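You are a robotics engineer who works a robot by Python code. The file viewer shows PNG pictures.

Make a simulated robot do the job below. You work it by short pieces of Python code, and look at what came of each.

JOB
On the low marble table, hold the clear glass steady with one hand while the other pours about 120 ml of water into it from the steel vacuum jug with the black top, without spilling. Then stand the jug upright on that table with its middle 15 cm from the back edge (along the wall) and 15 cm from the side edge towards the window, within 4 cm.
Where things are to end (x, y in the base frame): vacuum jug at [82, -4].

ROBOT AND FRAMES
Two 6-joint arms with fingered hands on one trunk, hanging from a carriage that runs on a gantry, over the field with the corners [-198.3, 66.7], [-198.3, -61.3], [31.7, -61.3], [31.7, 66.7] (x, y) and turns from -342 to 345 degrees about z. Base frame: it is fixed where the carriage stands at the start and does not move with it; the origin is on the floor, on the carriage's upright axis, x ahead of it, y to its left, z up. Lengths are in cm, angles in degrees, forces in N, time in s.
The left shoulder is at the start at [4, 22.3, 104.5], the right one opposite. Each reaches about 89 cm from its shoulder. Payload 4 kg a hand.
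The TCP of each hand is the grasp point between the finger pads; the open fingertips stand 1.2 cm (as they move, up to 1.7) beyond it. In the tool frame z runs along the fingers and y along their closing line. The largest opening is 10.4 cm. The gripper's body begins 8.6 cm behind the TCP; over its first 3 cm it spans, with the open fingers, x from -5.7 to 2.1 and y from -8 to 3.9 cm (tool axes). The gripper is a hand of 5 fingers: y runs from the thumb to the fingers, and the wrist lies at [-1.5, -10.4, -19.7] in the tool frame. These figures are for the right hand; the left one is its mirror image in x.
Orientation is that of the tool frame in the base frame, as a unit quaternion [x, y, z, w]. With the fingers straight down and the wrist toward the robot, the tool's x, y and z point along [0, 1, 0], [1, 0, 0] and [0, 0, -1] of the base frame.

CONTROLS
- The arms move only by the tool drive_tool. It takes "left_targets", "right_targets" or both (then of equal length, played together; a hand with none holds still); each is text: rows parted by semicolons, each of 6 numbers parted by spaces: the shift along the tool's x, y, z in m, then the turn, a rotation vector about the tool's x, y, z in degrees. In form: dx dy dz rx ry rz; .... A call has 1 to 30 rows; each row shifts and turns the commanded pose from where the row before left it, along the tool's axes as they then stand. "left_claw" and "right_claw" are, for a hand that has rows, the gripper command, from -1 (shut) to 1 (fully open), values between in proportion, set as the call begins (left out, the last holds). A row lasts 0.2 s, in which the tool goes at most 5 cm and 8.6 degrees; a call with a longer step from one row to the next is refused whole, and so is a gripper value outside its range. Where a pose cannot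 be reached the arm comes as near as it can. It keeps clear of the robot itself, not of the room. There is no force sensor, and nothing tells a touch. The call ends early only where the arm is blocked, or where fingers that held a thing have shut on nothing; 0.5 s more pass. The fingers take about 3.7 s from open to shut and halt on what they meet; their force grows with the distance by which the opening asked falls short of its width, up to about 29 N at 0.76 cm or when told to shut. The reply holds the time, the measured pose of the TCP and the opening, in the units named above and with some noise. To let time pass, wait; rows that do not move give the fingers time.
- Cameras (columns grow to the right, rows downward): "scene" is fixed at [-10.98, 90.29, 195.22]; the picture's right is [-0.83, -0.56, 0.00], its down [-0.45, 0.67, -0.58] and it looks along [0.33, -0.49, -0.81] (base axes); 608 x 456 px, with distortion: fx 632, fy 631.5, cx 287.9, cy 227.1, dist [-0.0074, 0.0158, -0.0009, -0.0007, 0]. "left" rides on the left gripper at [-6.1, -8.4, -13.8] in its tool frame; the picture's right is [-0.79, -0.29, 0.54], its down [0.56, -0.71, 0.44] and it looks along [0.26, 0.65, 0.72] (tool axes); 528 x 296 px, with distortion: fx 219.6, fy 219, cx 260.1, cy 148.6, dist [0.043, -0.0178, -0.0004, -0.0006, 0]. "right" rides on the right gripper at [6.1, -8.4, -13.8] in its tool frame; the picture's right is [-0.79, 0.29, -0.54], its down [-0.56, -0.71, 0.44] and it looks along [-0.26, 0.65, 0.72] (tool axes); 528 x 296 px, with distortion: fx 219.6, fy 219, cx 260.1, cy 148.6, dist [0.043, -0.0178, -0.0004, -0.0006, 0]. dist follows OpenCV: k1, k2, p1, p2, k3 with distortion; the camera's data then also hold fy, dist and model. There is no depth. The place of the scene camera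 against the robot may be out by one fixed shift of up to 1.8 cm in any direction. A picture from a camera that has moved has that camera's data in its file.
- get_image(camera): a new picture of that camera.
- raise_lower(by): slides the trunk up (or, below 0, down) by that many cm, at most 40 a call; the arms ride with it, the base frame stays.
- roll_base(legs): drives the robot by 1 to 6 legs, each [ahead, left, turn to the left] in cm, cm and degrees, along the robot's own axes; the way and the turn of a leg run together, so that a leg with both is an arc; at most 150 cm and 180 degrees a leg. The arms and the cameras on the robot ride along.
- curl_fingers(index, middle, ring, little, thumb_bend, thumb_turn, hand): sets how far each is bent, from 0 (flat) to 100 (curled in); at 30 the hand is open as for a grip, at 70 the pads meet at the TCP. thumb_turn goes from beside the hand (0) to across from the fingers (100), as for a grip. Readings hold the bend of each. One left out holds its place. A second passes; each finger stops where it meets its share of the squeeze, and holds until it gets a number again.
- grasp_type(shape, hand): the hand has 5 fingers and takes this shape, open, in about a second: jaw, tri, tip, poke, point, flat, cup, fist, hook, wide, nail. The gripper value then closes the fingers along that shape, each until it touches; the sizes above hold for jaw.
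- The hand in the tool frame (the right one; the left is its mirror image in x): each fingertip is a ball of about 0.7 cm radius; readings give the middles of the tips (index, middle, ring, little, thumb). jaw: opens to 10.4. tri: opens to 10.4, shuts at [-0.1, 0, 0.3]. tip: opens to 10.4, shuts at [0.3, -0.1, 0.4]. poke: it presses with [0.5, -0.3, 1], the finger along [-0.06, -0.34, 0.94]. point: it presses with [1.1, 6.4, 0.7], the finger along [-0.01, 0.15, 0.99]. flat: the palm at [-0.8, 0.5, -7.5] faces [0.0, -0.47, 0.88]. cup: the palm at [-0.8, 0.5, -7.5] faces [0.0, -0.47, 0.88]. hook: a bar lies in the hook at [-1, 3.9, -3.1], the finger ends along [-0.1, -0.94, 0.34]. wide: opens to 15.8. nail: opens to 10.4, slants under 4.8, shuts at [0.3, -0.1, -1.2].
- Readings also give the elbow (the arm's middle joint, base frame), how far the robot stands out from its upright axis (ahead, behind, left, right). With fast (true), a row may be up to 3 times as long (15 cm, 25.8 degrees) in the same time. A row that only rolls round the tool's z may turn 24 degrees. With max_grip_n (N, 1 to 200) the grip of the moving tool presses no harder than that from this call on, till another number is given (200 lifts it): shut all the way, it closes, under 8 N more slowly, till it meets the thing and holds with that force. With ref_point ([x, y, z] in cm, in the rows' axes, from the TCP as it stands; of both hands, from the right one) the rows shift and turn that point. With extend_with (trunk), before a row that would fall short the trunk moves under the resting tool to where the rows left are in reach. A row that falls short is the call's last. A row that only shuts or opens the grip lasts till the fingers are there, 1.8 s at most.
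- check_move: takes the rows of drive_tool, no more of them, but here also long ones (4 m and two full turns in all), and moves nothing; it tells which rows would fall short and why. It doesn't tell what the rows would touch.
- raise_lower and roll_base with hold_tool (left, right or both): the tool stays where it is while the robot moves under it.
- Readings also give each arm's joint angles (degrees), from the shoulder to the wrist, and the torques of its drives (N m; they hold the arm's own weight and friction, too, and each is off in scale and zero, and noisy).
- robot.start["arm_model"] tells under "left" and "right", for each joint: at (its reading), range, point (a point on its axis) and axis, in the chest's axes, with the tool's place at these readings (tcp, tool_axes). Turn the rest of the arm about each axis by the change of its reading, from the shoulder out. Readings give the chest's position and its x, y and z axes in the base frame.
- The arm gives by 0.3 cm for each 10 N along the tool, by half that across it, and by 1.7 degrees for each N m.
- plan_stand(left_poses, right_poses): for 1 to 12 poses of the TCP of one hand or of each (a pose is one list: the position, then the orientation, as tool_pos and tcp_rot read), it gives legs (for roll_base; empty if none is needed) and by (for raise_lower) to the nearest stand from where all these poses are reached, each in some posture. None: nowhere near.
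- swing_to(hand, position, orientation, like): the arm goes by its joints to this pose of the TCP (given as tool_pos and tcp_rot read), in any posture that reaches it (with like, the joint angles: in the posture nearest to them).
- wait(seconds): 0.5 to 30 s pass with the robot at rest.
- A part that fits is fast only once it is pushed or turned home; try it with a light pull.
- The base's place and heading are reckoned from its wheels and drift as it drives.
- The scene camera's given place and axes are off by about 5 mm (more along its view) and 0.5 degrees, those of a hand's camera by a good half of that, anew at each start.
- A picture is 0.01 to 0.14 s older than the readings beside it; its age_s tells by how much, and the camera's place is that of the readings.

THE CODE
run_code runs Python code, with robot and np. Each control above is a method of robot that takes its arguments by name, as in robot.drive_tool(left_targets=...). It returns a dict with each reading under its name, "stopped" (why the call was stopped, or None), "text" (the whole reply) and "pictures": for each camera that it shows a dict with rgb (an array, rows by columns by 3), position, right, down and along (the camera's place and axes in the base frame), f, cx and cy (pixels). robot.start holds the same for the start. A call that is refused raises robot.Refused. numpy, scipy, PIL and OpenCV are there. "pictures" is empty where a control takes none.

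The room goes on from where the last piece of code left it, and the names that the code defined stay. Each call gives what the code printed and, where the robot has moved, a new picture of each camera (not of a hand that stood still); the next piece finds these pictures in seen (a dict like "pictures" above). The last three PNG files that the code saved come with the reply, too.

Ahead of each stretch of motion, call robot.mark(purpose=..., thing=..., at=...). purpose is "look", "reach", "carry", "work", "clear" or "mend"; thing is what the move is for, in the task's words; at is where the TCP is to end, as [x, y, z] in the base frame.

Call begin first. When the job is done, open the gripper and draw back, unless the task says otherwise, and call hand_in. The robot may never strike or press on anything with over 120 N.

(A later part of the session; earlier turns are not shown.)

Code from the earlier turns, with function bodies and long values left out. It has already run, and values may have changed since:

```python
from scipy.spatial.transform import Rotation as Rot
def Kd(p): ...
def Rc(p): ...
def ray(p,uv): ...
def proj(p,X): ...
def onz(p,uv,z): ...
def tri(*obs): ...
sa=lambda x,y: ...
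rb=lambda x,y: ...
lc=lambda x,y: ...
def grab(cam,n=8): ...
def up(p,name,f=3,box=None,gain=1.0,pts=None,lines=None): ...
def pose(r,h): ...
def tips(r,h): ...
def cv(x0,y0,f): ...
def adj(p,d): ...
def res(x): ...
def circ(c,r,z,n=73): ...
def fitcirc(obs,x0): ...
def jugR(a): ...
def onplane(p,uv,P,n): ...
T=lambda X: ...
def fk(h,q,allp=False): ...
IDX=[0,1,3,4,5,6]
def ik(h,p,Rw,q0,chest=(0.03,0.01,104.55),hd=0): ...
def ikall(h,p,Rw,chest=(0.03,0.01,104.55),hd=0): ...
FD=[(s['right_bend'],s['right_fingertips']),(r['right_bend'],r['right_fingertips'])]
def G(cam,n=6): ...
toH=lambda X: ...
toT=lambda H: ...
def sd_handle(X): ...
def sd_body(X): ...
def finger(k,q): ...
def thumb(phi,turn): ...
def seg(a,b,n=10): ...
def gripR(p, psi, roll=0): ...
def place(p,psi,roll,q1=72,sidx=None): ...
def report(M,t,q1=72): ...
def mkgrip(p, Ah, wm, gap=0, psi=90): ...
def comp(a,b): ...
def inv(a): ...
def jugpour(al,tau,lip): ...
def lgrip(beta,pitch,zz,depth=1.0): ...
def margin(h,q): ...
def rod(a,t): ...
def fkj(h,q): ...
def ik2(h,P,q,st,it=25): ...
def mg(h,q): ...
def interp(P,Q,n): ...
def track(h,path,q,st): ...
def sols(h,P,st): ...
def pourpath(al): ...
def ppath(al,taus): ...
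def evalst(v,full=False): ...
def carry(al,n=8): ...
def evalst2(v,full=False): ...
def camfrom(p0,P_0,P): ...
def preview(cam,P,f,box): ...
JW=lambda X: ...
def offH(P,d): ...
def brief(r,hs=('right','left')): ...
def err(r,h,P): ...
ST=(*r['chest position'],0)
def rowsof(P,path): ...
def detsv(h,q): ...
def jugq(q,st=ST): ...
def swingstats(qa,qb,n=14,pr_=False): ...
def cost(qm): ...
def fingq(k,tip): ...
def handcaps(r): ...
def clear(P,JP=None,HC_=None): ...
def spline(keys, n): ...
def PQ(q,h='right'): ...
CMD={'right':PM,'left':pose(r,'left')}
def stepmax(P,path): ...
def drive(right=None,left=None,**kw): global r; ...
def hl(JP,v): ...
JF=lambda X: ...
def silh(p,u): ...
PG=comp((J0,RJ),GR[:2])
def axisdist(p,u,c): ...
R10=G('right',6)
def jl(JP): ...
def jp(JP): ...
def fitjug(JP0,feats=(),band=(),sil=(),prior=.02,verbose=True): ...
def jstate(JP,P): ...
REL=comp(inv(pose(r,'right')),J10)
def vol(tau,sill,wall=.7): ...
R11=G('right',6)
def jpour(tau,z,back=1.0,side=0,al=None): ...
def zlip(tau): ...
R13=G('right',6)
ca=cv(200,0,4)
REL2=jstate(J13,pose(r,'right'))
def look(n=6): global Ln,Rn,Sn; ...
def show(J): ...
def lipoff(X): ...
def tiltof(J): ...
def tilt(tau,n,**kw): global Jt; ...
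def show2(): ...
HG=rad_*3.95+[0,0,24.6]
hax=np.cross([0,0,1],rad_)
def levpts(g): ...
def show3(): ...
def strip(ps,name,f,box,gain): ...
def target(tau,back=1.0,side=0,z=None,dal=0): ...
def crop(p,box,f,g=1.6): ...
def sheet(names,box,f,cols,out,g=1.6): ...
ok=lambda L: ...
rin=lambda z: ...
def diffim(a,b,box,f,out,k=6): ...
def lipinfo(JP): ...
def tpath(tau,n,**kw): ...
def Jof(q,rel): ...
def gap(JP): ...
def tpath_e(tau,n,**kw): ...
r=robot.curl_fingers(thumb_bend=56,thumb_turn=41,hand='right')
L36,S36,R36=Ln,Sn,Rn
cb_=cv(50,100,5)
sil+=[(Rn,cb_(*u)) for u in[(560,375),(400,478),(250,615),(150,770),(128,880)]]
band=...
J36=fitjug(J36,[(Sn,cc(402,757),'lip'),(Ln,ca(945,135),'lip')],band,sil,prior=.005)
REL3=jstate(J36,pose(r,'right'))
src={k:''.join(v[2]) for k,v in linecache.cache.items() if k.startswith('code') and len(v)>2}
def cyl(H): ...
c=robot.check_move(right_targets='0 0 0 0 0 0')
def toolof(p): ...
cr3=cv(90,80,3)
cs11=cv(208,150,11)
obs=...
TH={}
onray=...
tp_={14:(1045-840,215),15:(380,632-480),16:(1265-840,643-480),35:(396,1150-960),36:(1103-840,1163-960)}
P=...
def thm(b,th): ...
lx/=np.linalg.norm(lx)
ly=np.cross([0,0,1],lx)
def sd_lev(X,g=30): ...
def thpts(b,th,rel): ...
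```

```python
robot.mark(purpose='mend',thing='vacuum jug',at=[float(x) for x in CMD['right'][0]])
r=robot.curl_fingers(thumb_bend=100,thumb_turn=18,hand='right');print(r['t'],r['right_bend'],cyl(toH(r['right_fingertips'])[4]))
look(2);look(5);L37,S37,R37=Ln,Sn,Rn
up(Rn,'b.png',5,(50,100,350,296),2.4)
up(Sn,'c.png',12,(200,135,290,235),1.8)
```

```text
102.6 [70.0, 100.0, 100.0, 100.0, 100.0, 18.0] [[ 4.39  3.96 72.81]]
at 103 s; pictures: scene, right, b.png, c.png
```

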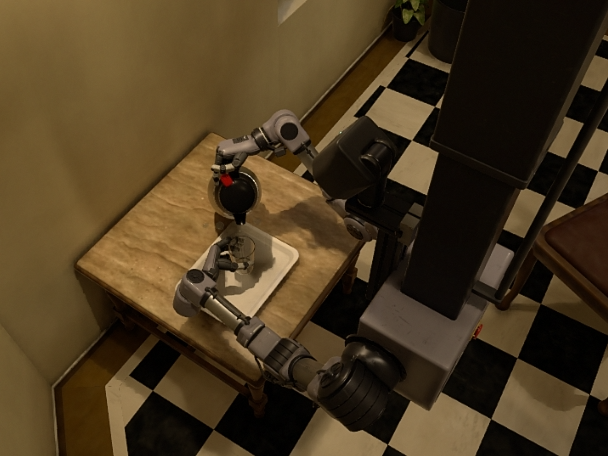

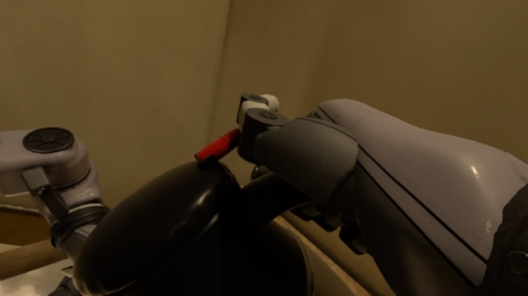

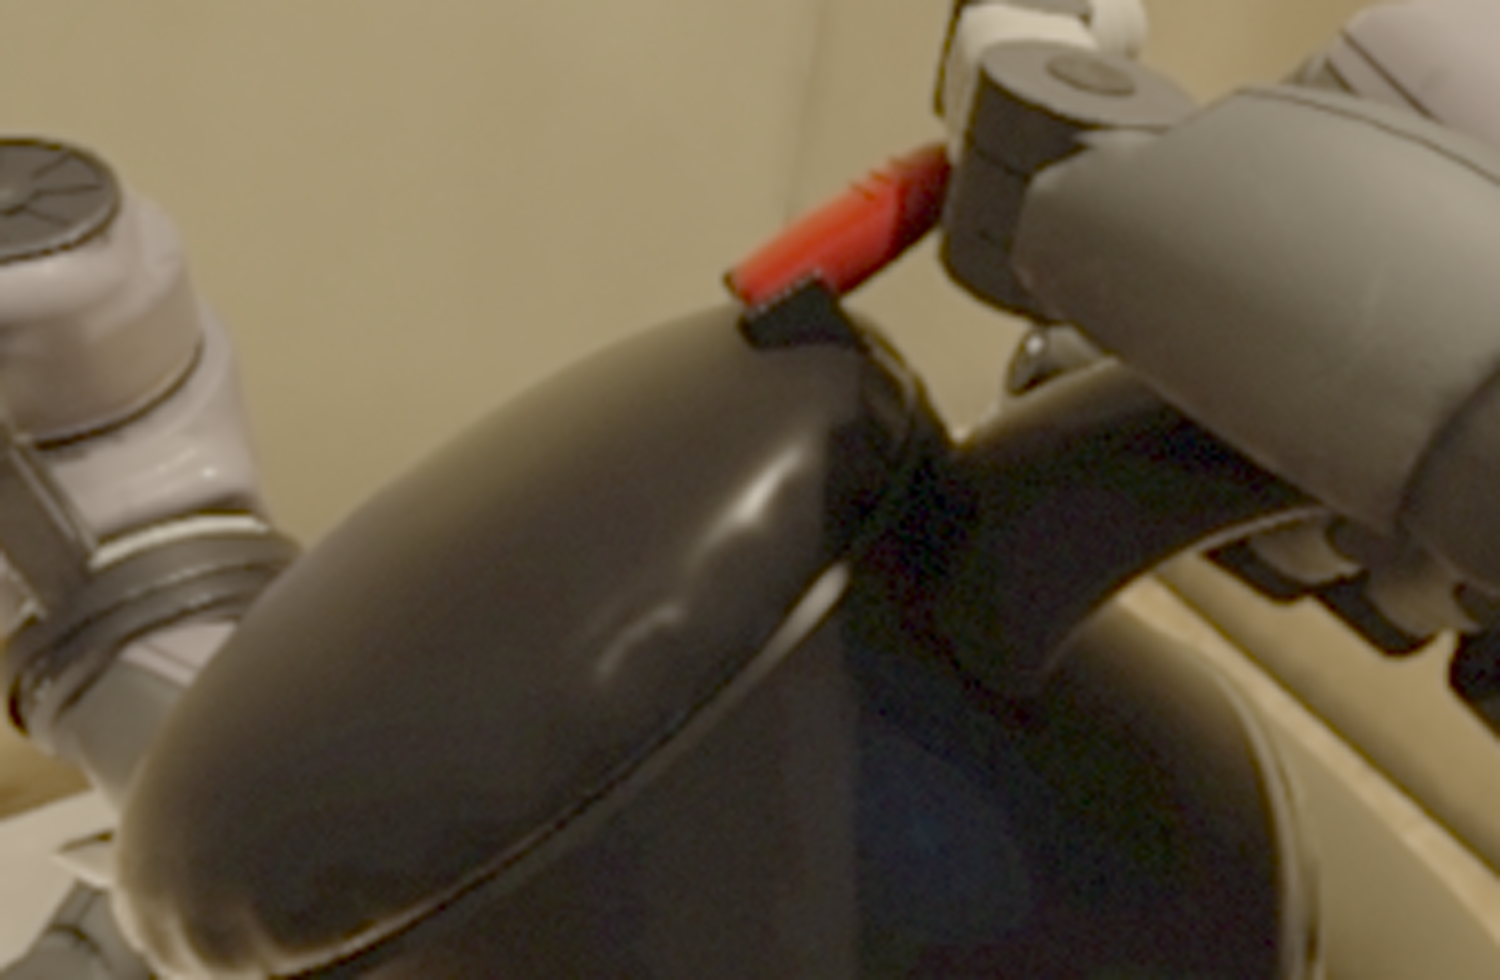

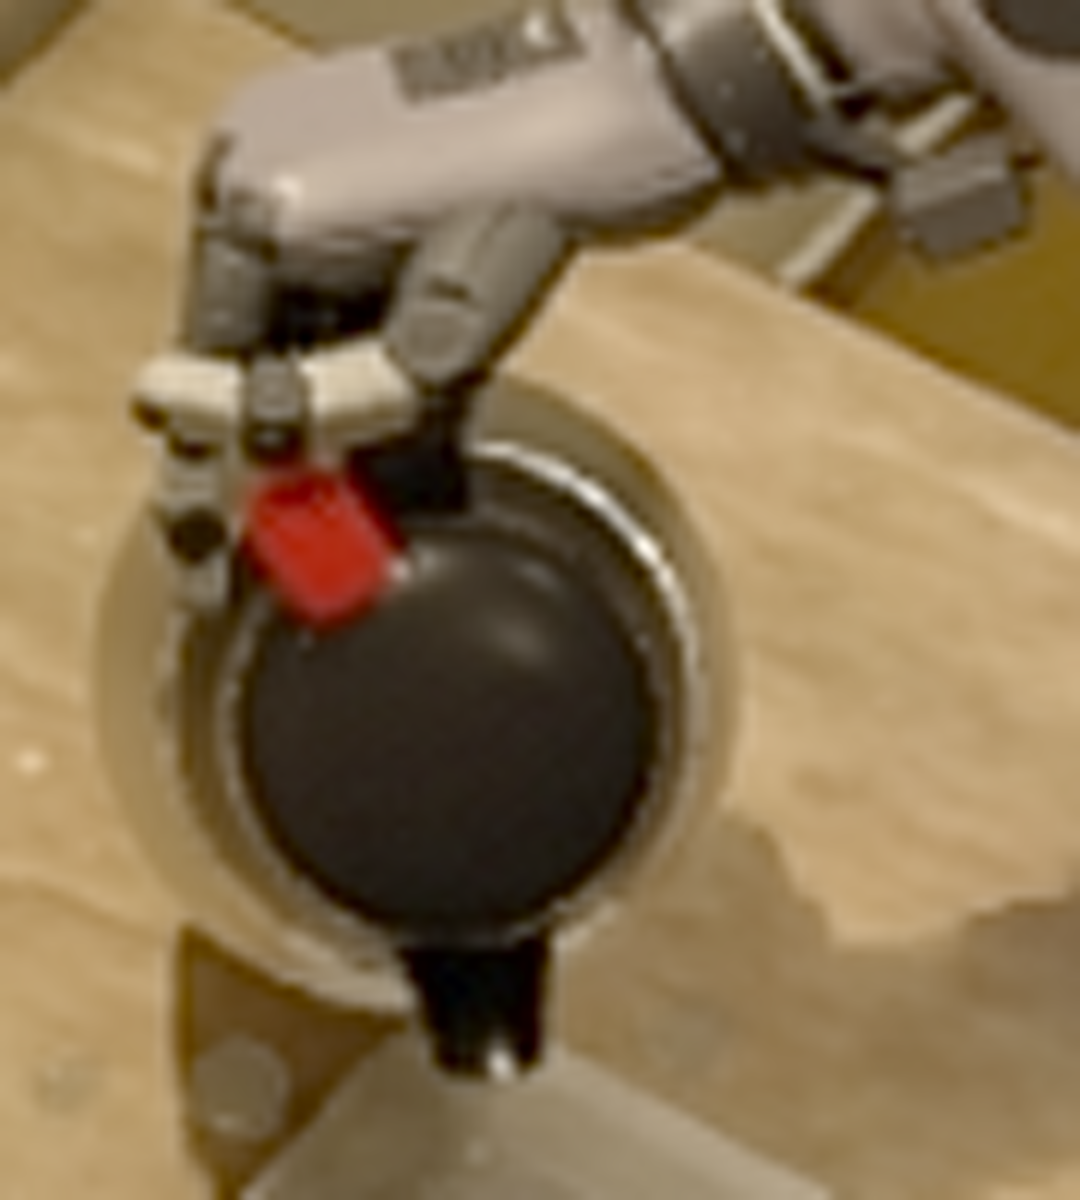

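```python
up(Rn,'b.png',11,(180,85,300,190),2.0)
cs12=cv(200,135,12);P=toolof(Rn);Hh=lambda X:toH(P[1].inv().apply(X-P[0]))
for nm,a,b in[('MCP',(1090,76),(437,340)),('IP',(1022,-12),(275,380)),('lugF',(740,320),(385,585)),('lugR',(820,273),(405,555)),('levRL',(960,180),(345,470))]:
    X,e=tri((Rn,cb_(*a)),(Sn,cs12(*b)));H=Hh(onray(Rn,cb_(*a),X));print(nm,H.round(2),cyl(H).round(1),e)
print(cyl(thm(100,69)).round(1))
J37=fitjug(J36,[(Sn,cs12(492,1070),'lip'),(Rn,cb_(740,320),'lugF'),(Rn,cb_(820,273),'lugR'),(Sn,cs12(322,545),'lev')],band,sil,prior=.005)
REL3=jstate(J37,P);print(lipinfo(J37));H=Hh(J37[0]+J37[1].apply(levpts(30)[:4]));print(H.round(2),cyl(H).round(1))
up(Sn,'c.png',24,(208,150,258,196),1.6,lines=[J37[0]+J37[1].apply(levpts(30)),P[0]+P[1].apply(toT(thm(100,69)))])
up(R36,'a.png',11,(180,85,300,190),2.0,lines=[J37[0]+J37[1].apply(levpts(30))]+[P[0]+P[1].apply(toT(thm(100,t))) for t in(69,50)])
```

```text
MCP [ 4.58 -1.2   0.24] [[-1.2  4.6 80.8]] [0.02, 0.02]
IP [5.16 2.25 0.61] [[ 2.3  5.3 77.8]] [0.17, 0.17]
lugF [5.59 0.53 5.28] [[ 0.5  8.  44. ]] [0.1, 0.1]
lugR [5.22 0.32 4.11] [[ 0.3  7.  48.6]] [0.26, 0.26]
levRL [4.52 1.12 2.57] [[ 1.1  5.5 55.8]] [0.12, 0.12]
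[[-4.   0.3 69. ]
 [-0.9  4.3 69. ]
 [ 2.5  4.9 69. ]
 [ 4.6  3.9 69. ]]
fit [68.68  3.38 52.07] [132.57  43.37  -1.39] res 0.28 0.13
lowest 4.68 lever FL FR RR RL [[5.4, 0.3, 5.1], [5.8, 2.2, 6.0], [5.9, 3.4, 3.1], [5.8, 1.6, 2.3]] handle [[-1.0, -0.7, 0.8], [-2.6, -0.9, 0.7], [-4.0, -1.0, 0.9], [-5.8, -1.1, 1.4]]
tilt 43.4 heading 134.6 lip(fwd,left,z) [-0.02  0.28 63.09] roll -1.0
[[5.65 0.55 4.88]
 [4.52 1.75 2.68]
 [4.66 3.19 3.39]
 [5.94 2.19 5.59]] [[ 0.6  7.8 46.4]
 [ 1.8  5.5 54.8]
 [ 3.2  6.1 50.1]
 [ 2.2  8.5 44.3]]
at 103 s; pictures: b.png, c.png, a.png
```

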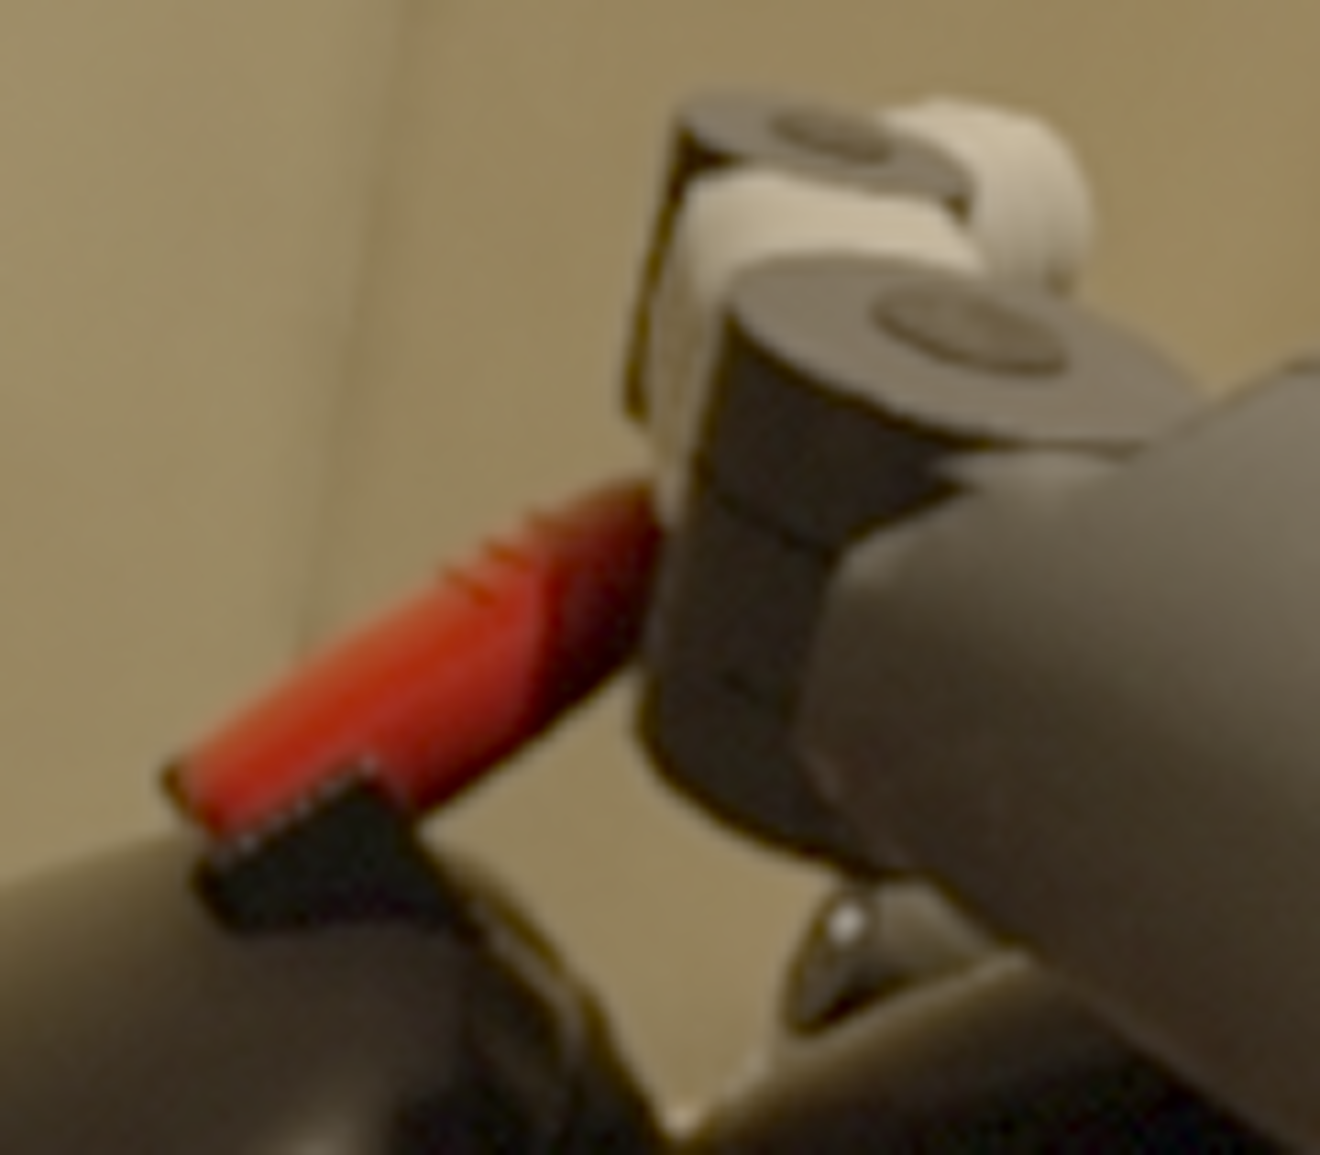

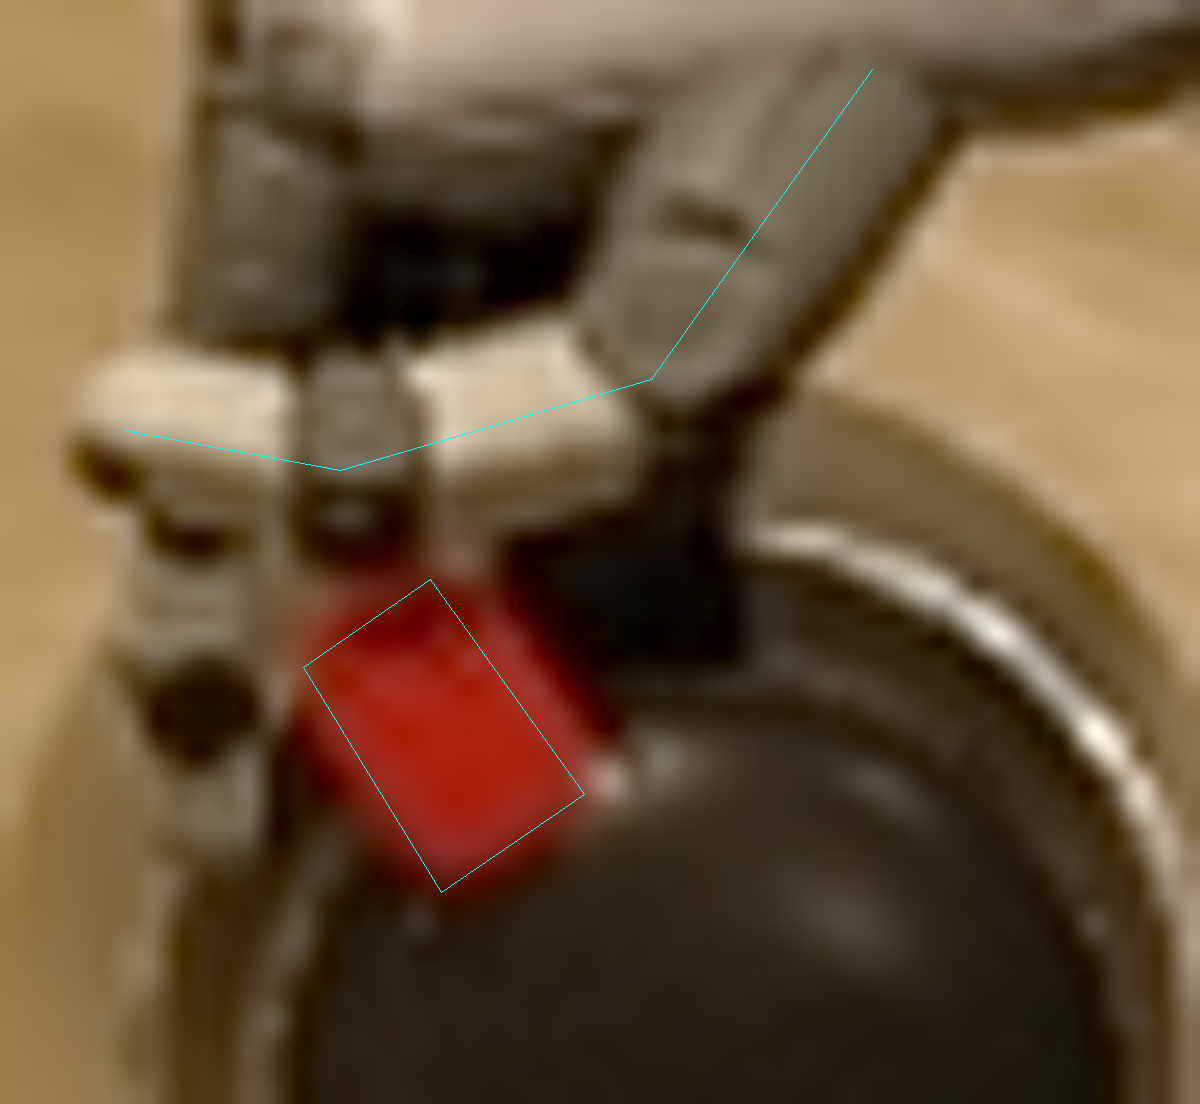

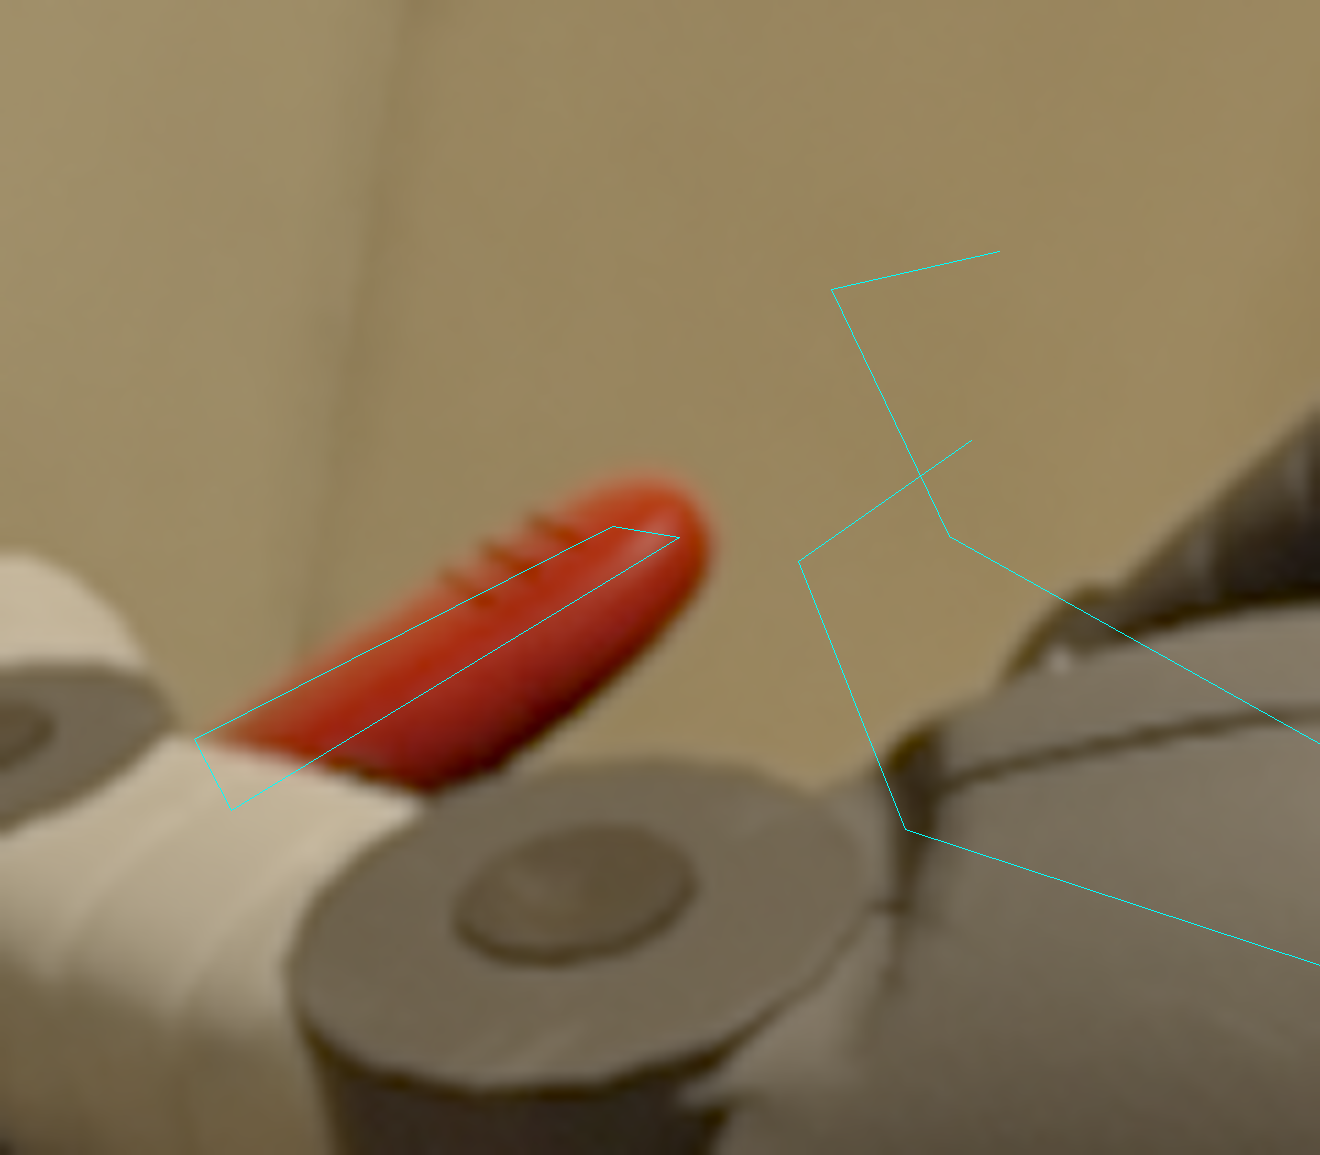

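```python
PA=CMD['right']
def turnabout(P,piv,al,deg,shift=(0,0,0),dal=0):
    Q=jugR(dal)*Rot.from_rotvec(jugR(al).apply([0,1,0])*np.radians(deg));return piv+Q.apply(P[0]-piv)+np.array(shift),Q*P[1]
ease=lambda n:.5-.5*np.cos(np.pi*np.arange(1,n+1)/n)
print('hand x tilt',[np.degrees(np.arccos(P_[1].apply([1,0,0])[2])).round(1) for P_ in(PG,toolof(R10),toolof(R11),toolof(R13),PA)],[jugR(-134).apply(P_[1].apply([1,0,0])).round(2) for P_ in (toolof(R13),PA)])
piv=J37[0]+J37[1].apply([0,0,7])
p=[turnabout(PA,piv,128,-42*s_,(0,0,.5*s_),dal=-12*s_) for s_ in ease(11)]
m,sv,qs=track('right',p,np.array(r['right_joint angles'])[IDX],ST);print(m,sv,qs[-1].round(0),stepmax(PA,p))
for P_ in p[2::2]: print('REL3',lipinfo(comp(P_,REL3))[:28],gap(comp(P_,REL3)),'| REL',lipinfo(comp(P_,REL))[:28],gap(comp(P_,REL)))
print(robot.check_move(right_targets=rowsof(PA,p))['text'][:200]);print(tips(r,'left').round(1))
lt=tips(r,'left');print([ (sd_body(comp(P_,rel)[1].inv().apply(lt-comp(P_,rel)[0])).min()).round(1) for P_ in p[::2] for rel in(REL3,REL)])
```

```text
hand x tilt [np.float64(14.0), np.float64(14.6), np.float64(15.3), np.float64(49.3), np.float64(68.0)] [array([ 0.75, -0.13,  0.65]), array([0.92, 0.09, 0.38])]
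30.35394027990303 5.884475187680785 [ 47.  23.  65.  93. -70.  -0.] (np.float64(1.51), np.float64(6.22))
REL3 tilt 38.1 heading 134.6 lip( rim gap 5.7 lowest z 48.4 | REL tilt 58.8 heading 139.9 lip( rim gap 8.9 lowest z 49.7
REL3 tilt 27.5 heading 134.4 lip( rim gap 6.1 lowest z 48.8 | REL tilt 48.4 heading 138.9 lip( rim gap 9.8 lowest z 48.6
REL3 tilt 16.2 heading 138.9 lip( rim gap 6.1 lowest z 49.6 | REL tilt 37.2 heading 139.5 lip( rim gap 10.4 lowest z 47.7
REL3 tilt 8.3 heading 157.0 lip(f rim gap 5.8 lowest z 50.4 | REL tilt 28.9 heading 142.2 lip( rim gap 10.5 lowest z 47.3
REL3 tilt 6.1 heading 176.5 lip(f rim gap 5.7 lowest z 50.6 | REL tilt 26.0 heading 144.2 lip( rim gap 10.5 lowest z 47.1
every row is in reach
right fingertips at the last pose, as now bent (base frame): [[70.2, 5.1, 70.9], [68.8, -1.5, 70.7], [69.4, -2.3, 69.4], [68.7, -3.6, 68.0], [71.9, 1.4, 76.3]]
[[56.6 15.6 50.7]
 [57.1 16.1 48.9]
 [57.5 16.9 47.2]
 [57.9 18.7 45.7]
 [50.8 19.7 49.8]]
[np.float64(6.8), np.float64(10.1), np.float64(7.0), np.float64(10.7), np.float64(7.1), np.float64(11.3), np.float64(6.8), np.float64(11.5), np.float64(6.4), np.float64(11.4), np.float64(6.2), np.float64(11.3)]
at 103 s; pictures: scene
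```

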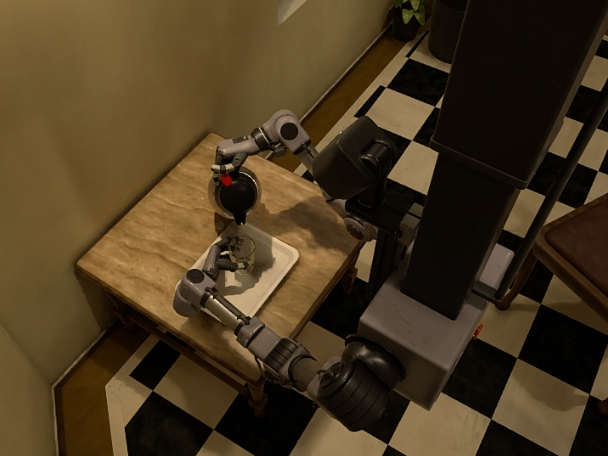

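```python
p=[turnabout(PA,piv,138,-42*s_,(0,0,.5*s_),dal=-12*s_) for s_ in ease(11)]
assert robot.check_move(right_targets=rowsof(PA,p))['text'].startswith('every row')
robot.mark(purpose='mend',thing='vacuum jug',at=[float(x) for x in p[-1][0]])
drive(right=p);print(r['right_joint angles'],r['right_bend'])
look(2);look(5);L38,S38,R38=Ln,Sn,Rn
P=toolof(Rn)
up(Rn,'b.png',7,(120,85,320,250),2.2,lines=[P[0]+P[1].apply(toT(thm(100,t))) for t in(69,55,45)])
up(Sn,'c.png',9,(190,100,310,240),1.7)
up(Ln,'a.png',4,(200,0,528,200),2.2)
```

```text
[53.0, 20.3, 0.0, 57.5, 86.5, -74.2, 2.1] [70.0, 99.0, 99.0, 100.0, 100.0, 18.0]
at 105 s; pictures: scene, right, b.png, c.png, a.png
```

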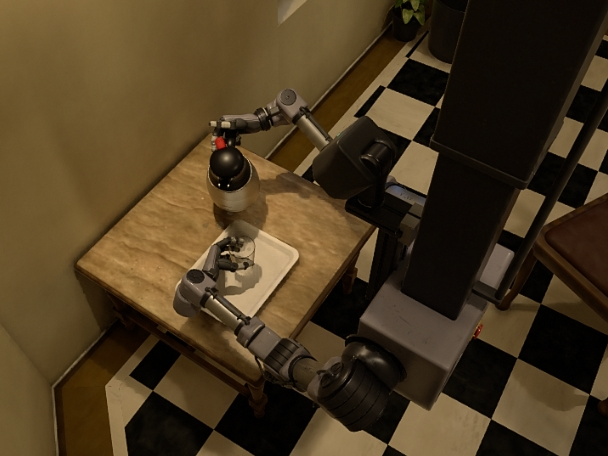

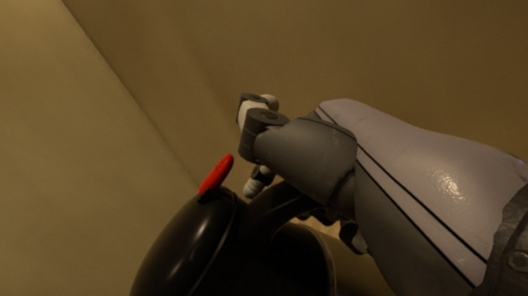

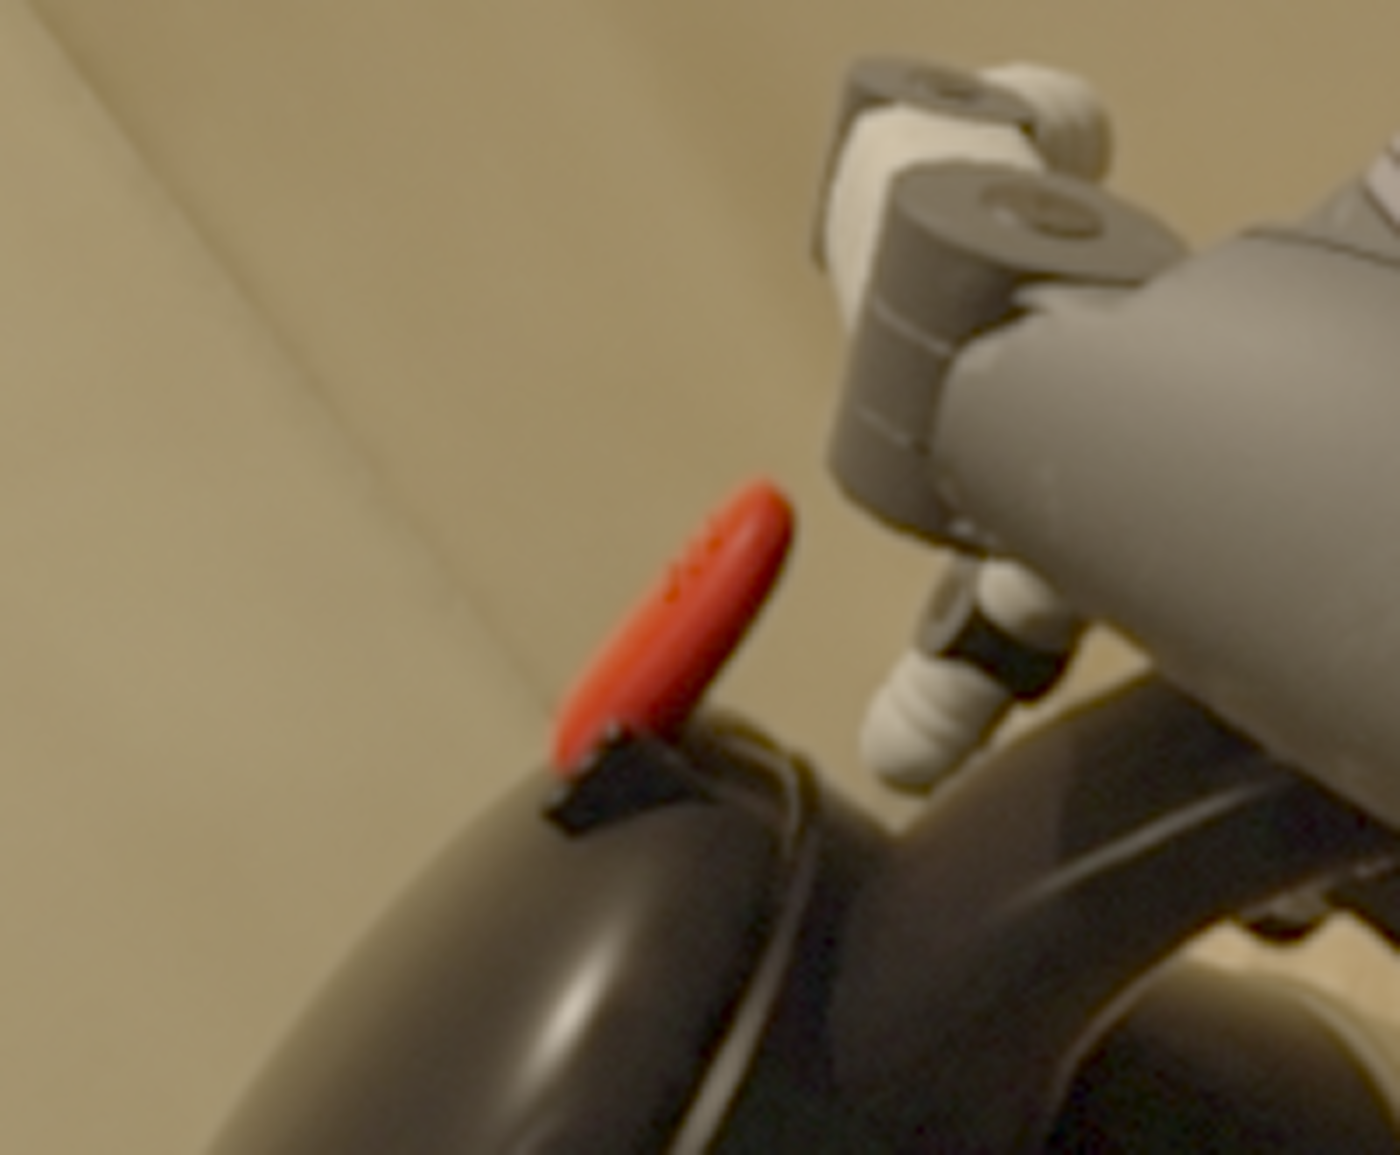

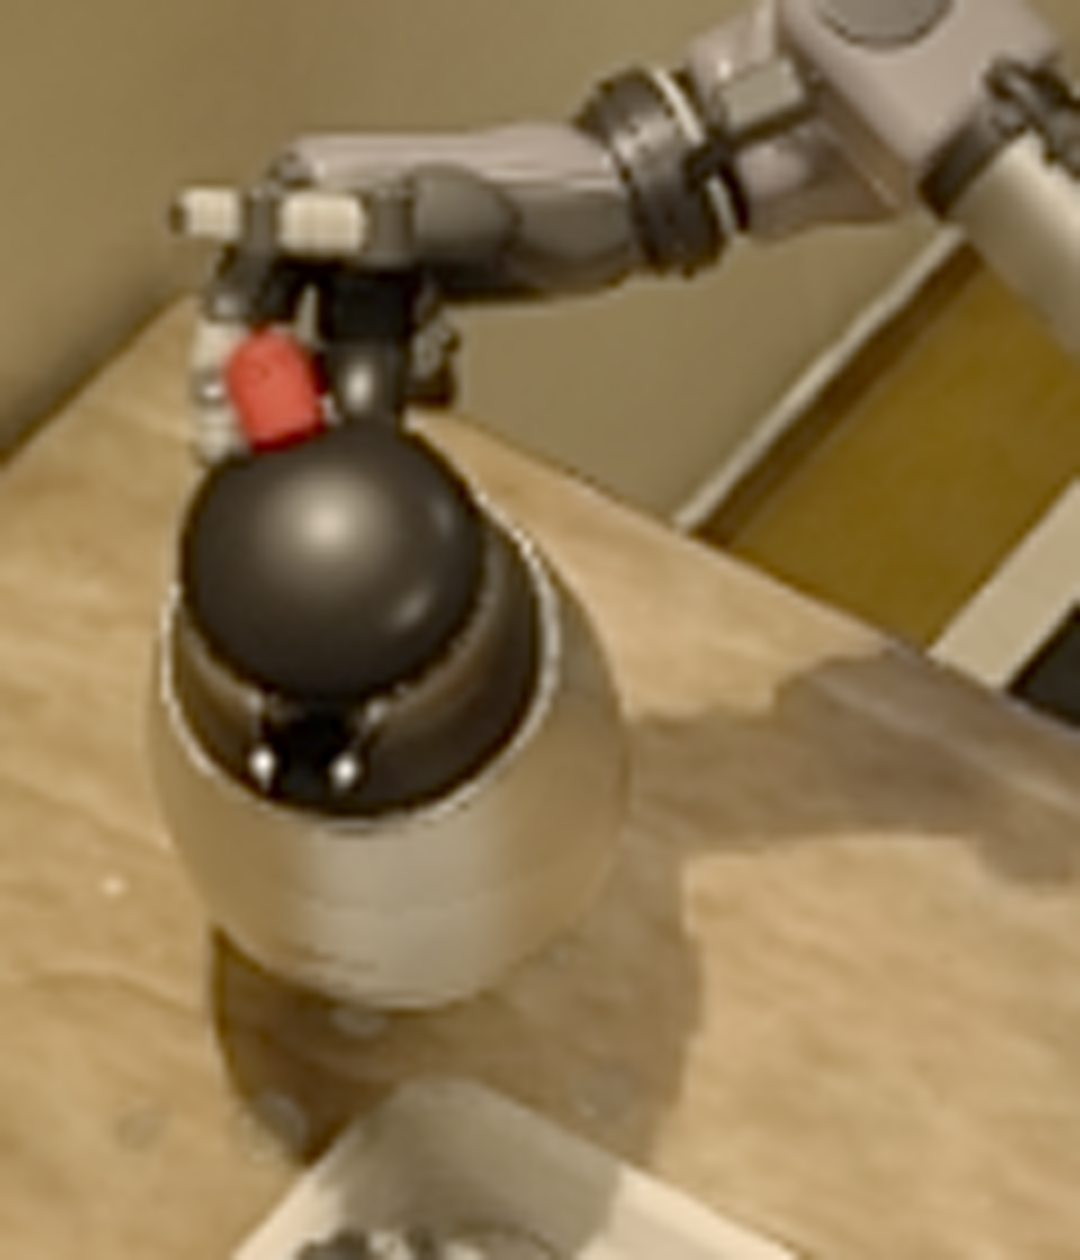

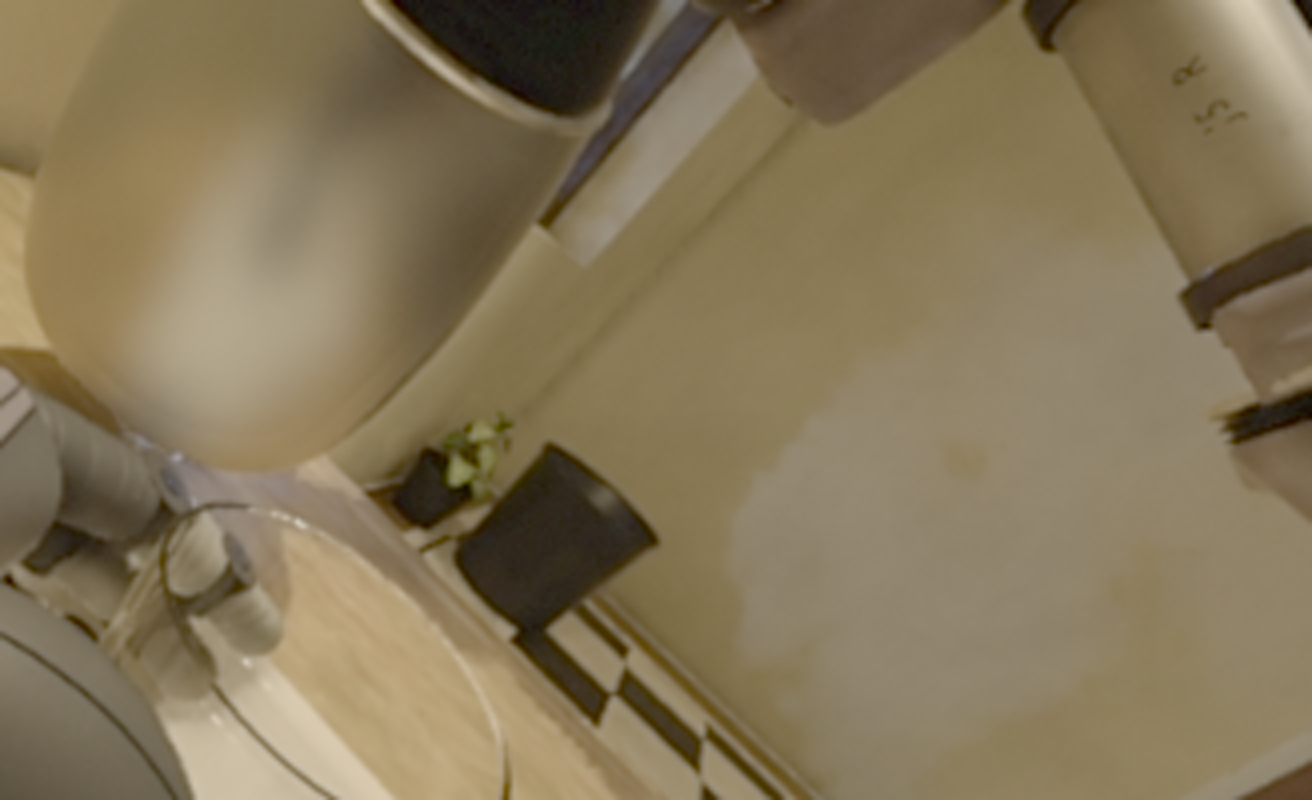

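```python
P=pose(r,'right');CT=(P[1].inv().apply(R38['position']-P[0]),P[1].inv().as_matrix()@np.c_[R38['right'],R38['down'],R38['along']])
def toolof(p):
    Rt=Rot.from_matrix(np.c_[p['right'],p['down'],p['along']]@CT[1].T);return p['position']-Rt.apply(CT[0]),Rt
c7=cv(120,85,7);c9=cv(190,100,9)
sil=[(Sn,c9(*u)) for u in[(147,740),(180,870),(300,985),(420,1008),(580,890),(628,770),(590,620),(183,560),(400,432)]]+[(Ln,ca(*u)) for u in[(110,10),(45,160),(27,270),(80,385),(250,470),(420,372),(530,230)]]+[(Rn,c7(*u)) for u in[(215,1145),(350,960),(530,785)]]
band=[(Ln,ca(*u)) for u in[(375,10),(440,68),(510,110),(580,125)]]+[(Sn,c9(*u)) for u in[(168,670),(205,762),(340,825),(470,785),(548,660),(525,555)]]
J38=fitjug(comp(P,REL),[(Rn,c7(547,808),'lugF'),(Rn,c7(615,728),'lugR'),(Sn,c9(305,800),'lip')],band,sil,prior=.005)
print(lipinfo(J38),gap(J38));REL4=jstate(J38,P);Hh=lambda X:toH(P[1].inv().apply(X-P[0]))
H=Hh(J38[0]+J38[1].apply(levpts(30)[:4]));print(H.round(2),cyl(H).round(1))
X,e=tri((Rn,c7(780,495)),(Sn,c9(262,332)));print('rear edge',cyl(Hh(X)),e)
up(Rn,'b.png',7,(120,85,320,250),2.2,lines=[P[0]+P[1].apply(toT(thm(100,t))) for t in(69,45)]+[J38[0]+J38[1].apply(levpts(g)) for g in(0,30)]+[jl(J38)[3][:230]+J38[1].apply([0,s_,.55]) for s_ in(-1.2,1.2)])
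for b in(100,95,90,85,80,75,70):
    row=[]
    for th in np.arange(75,24,-1.):
        X,rr=thpts(b,th,REL4);row.append((th,(sd_handle(X)-rr).min(),(sd_body(X)-rr).min(),(sd_lev(X)-rr).min(),X[np.argmin(sd_lev(X)-rr),2],(sd_lev(X,0)-rr).min()))
        if min(row[-1][1:3])<0: break
    row=np.array(row);print('  bend',b,'stops th',row[-1,0],'handle %.2f body %.2f lever %.2f w %.1f | gap to raised lever %.2f'%tuple(row[-1,1:]),'min lever gap on way %.2f'%row[:,3].min(),[(t,round(g_,2)) for t,g_ in row[-1::-3,[0,5]].tolist()[:6]])
```

```text
fit [70.59  0.71 49.09] [117.24  21.53  -2.75] res 0.24 0.11
tilt 21.7 heading 124.7 lip(fwd,left,z) [-8.68 -4.07 67.04] roll -2.6 rim gap 10.4 lowest z 46.6
lowest 3.82 lever FL FR RR RL [[4.2, 0.5, 7.1], [4.3, 2.5, 7.9], [5.4, 3.4, 5.1], [5.5, 1.6, 4.5]] handle [[-1.0, -0.9, 0.7], [-2.6, -1.0, 0.2], [-4.0, -1.1, 0.0], [-5.8, -1.1, -0.0]]
[[4.48 0.74 6.96]
 [4.19 1.76 4.42]
 [4.12 3.25 5.02]
 [4.57 2.43 7.59]] [[ 0.7  8.7 31. ]
 [ 1.8  6.5 40.4]
 [ 3.3  6.9 36.8]
 [ 2.4  9.3 29.5]]
rear edge [[ 2.43  6.4  40.71]] [0.01, 0.01]
  bend 100 stops th 47.0 handle -0.01 body 2.67 lever 0.49 w 24.1 | gap to raised lever 1.23 min lever gap on way 0.49 [(47.0, 1.23), (50.0, 1.27), (53.0, 1.35), (56.0, 1.46), (59.0, 1.6), (62.0, 1.77)]
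  bend 95 stops th 45.0 handle -0.02 body 2.33 lever -0.07 w 24.4 | gap to raised lever 0.65 min lever gap on way -0.07 [(45.0, 0.65), (48.0, 0.67), (51.0, 0.75), (54.0, 0.88), (57.0, 1.05), (60.0, 1.25)]
  bend 90 stops th 43.0 handle -0.01 body 1.96 lever -0.63 w 24.6 | gap to raised lever 0.11 min lever gap on way -0.63 [(43.0, 0.11), (46.0, 0.08), (49.0, 0.15), (52.0, 0.29), (55.0, 0.49), (58.0, 0.73)]
  bend 85 stops th 40.0 handle -0.05 body 1.48 lever -1.01 w 24.7 | gap to raised lever -0.23 min lever gap on way -1.01 [(40.0, -0.23), (43.0, -0.35), (46.0, -0.39), (49.0, -0.28), (52.0, -0.07), (55.0, 0.2)]
  bend 80 stops th 38.0 handle -0.03 body 1.02 lever -0.87 w 24.8 | gap to raised lever -0.62 min lever gap on way -0.87 [(38.0, -0.62), (41.0, -0.77), (44.0, -0.89), (47.0, -0.84), (50.0, -0.55), (53.0, -0.2)]
  bend 75 stops th 35.0 handle -0.01 body 0.48 lever -0.88 w 24.8 | gap to raised lever -0.94 min lever gap on way -0.88 [(35.0, -0.94), (38.0, -1.13), (41.0, -1.05), (44.0, -0.9), (47.0, -0.75), (50.0, -0.47)]
  bend 70 stops th 32.0 handle 0.06 body -0.08 lever -0.94 w 24.7 | gap to raised lever -1.11 min lever gap on way -0.94 [(32.0, -1.11), (35.0, -0.88), (38.0, -0.67), (41.0, -0.47), (44.0, -0.28), (47.0, -0.12)]
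at 105 s; pictures: b.png
```

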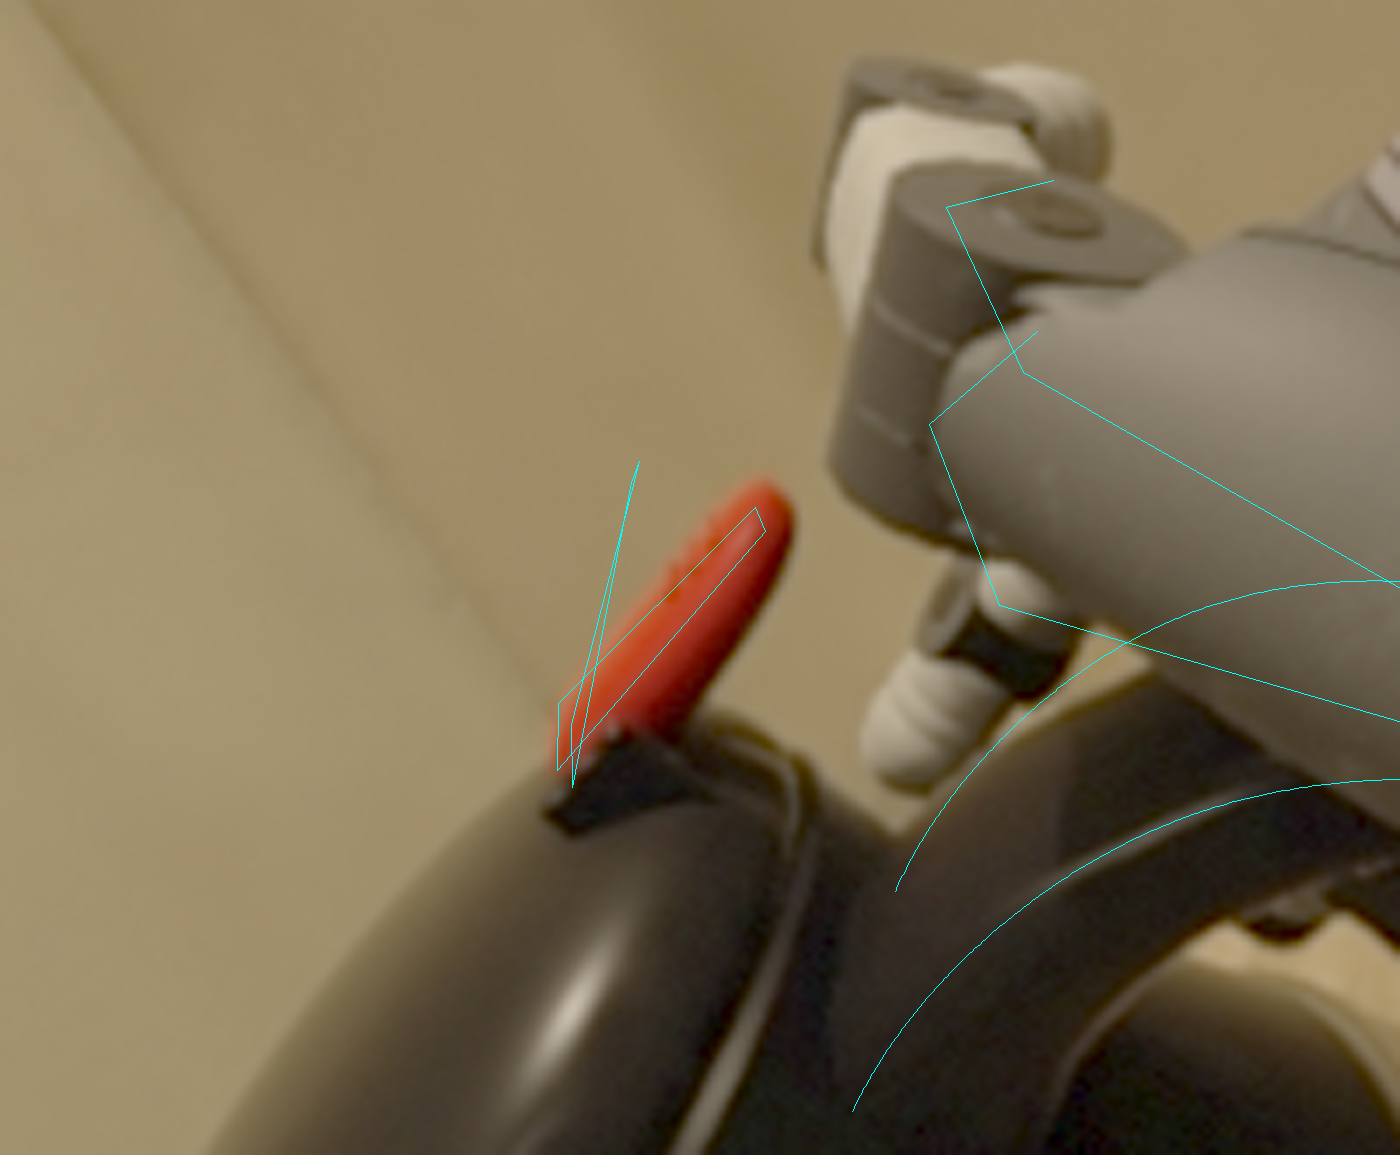

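```python
r=robot.curl_fingers(thumb_turn=50,hand='right');print(r['t'],r['right_bend'],cyl(toH(r['right_fingertips'])[4]))
look(2);look(4);L39,S39,R39=Ln,Sn,Rn
up(Rn,'b.png',7,(120,85,320,250),2.2)
up(Sn,'c.png',14,(195,105,275,185),1.7)
```

```text
106.8 [70.0, 99.0, 100.0, 100.0, 100.0, 51.0] [[ 4.49  3.78 55.13]]
at 107 s; pictures: scene, right, b.png, c.png
```

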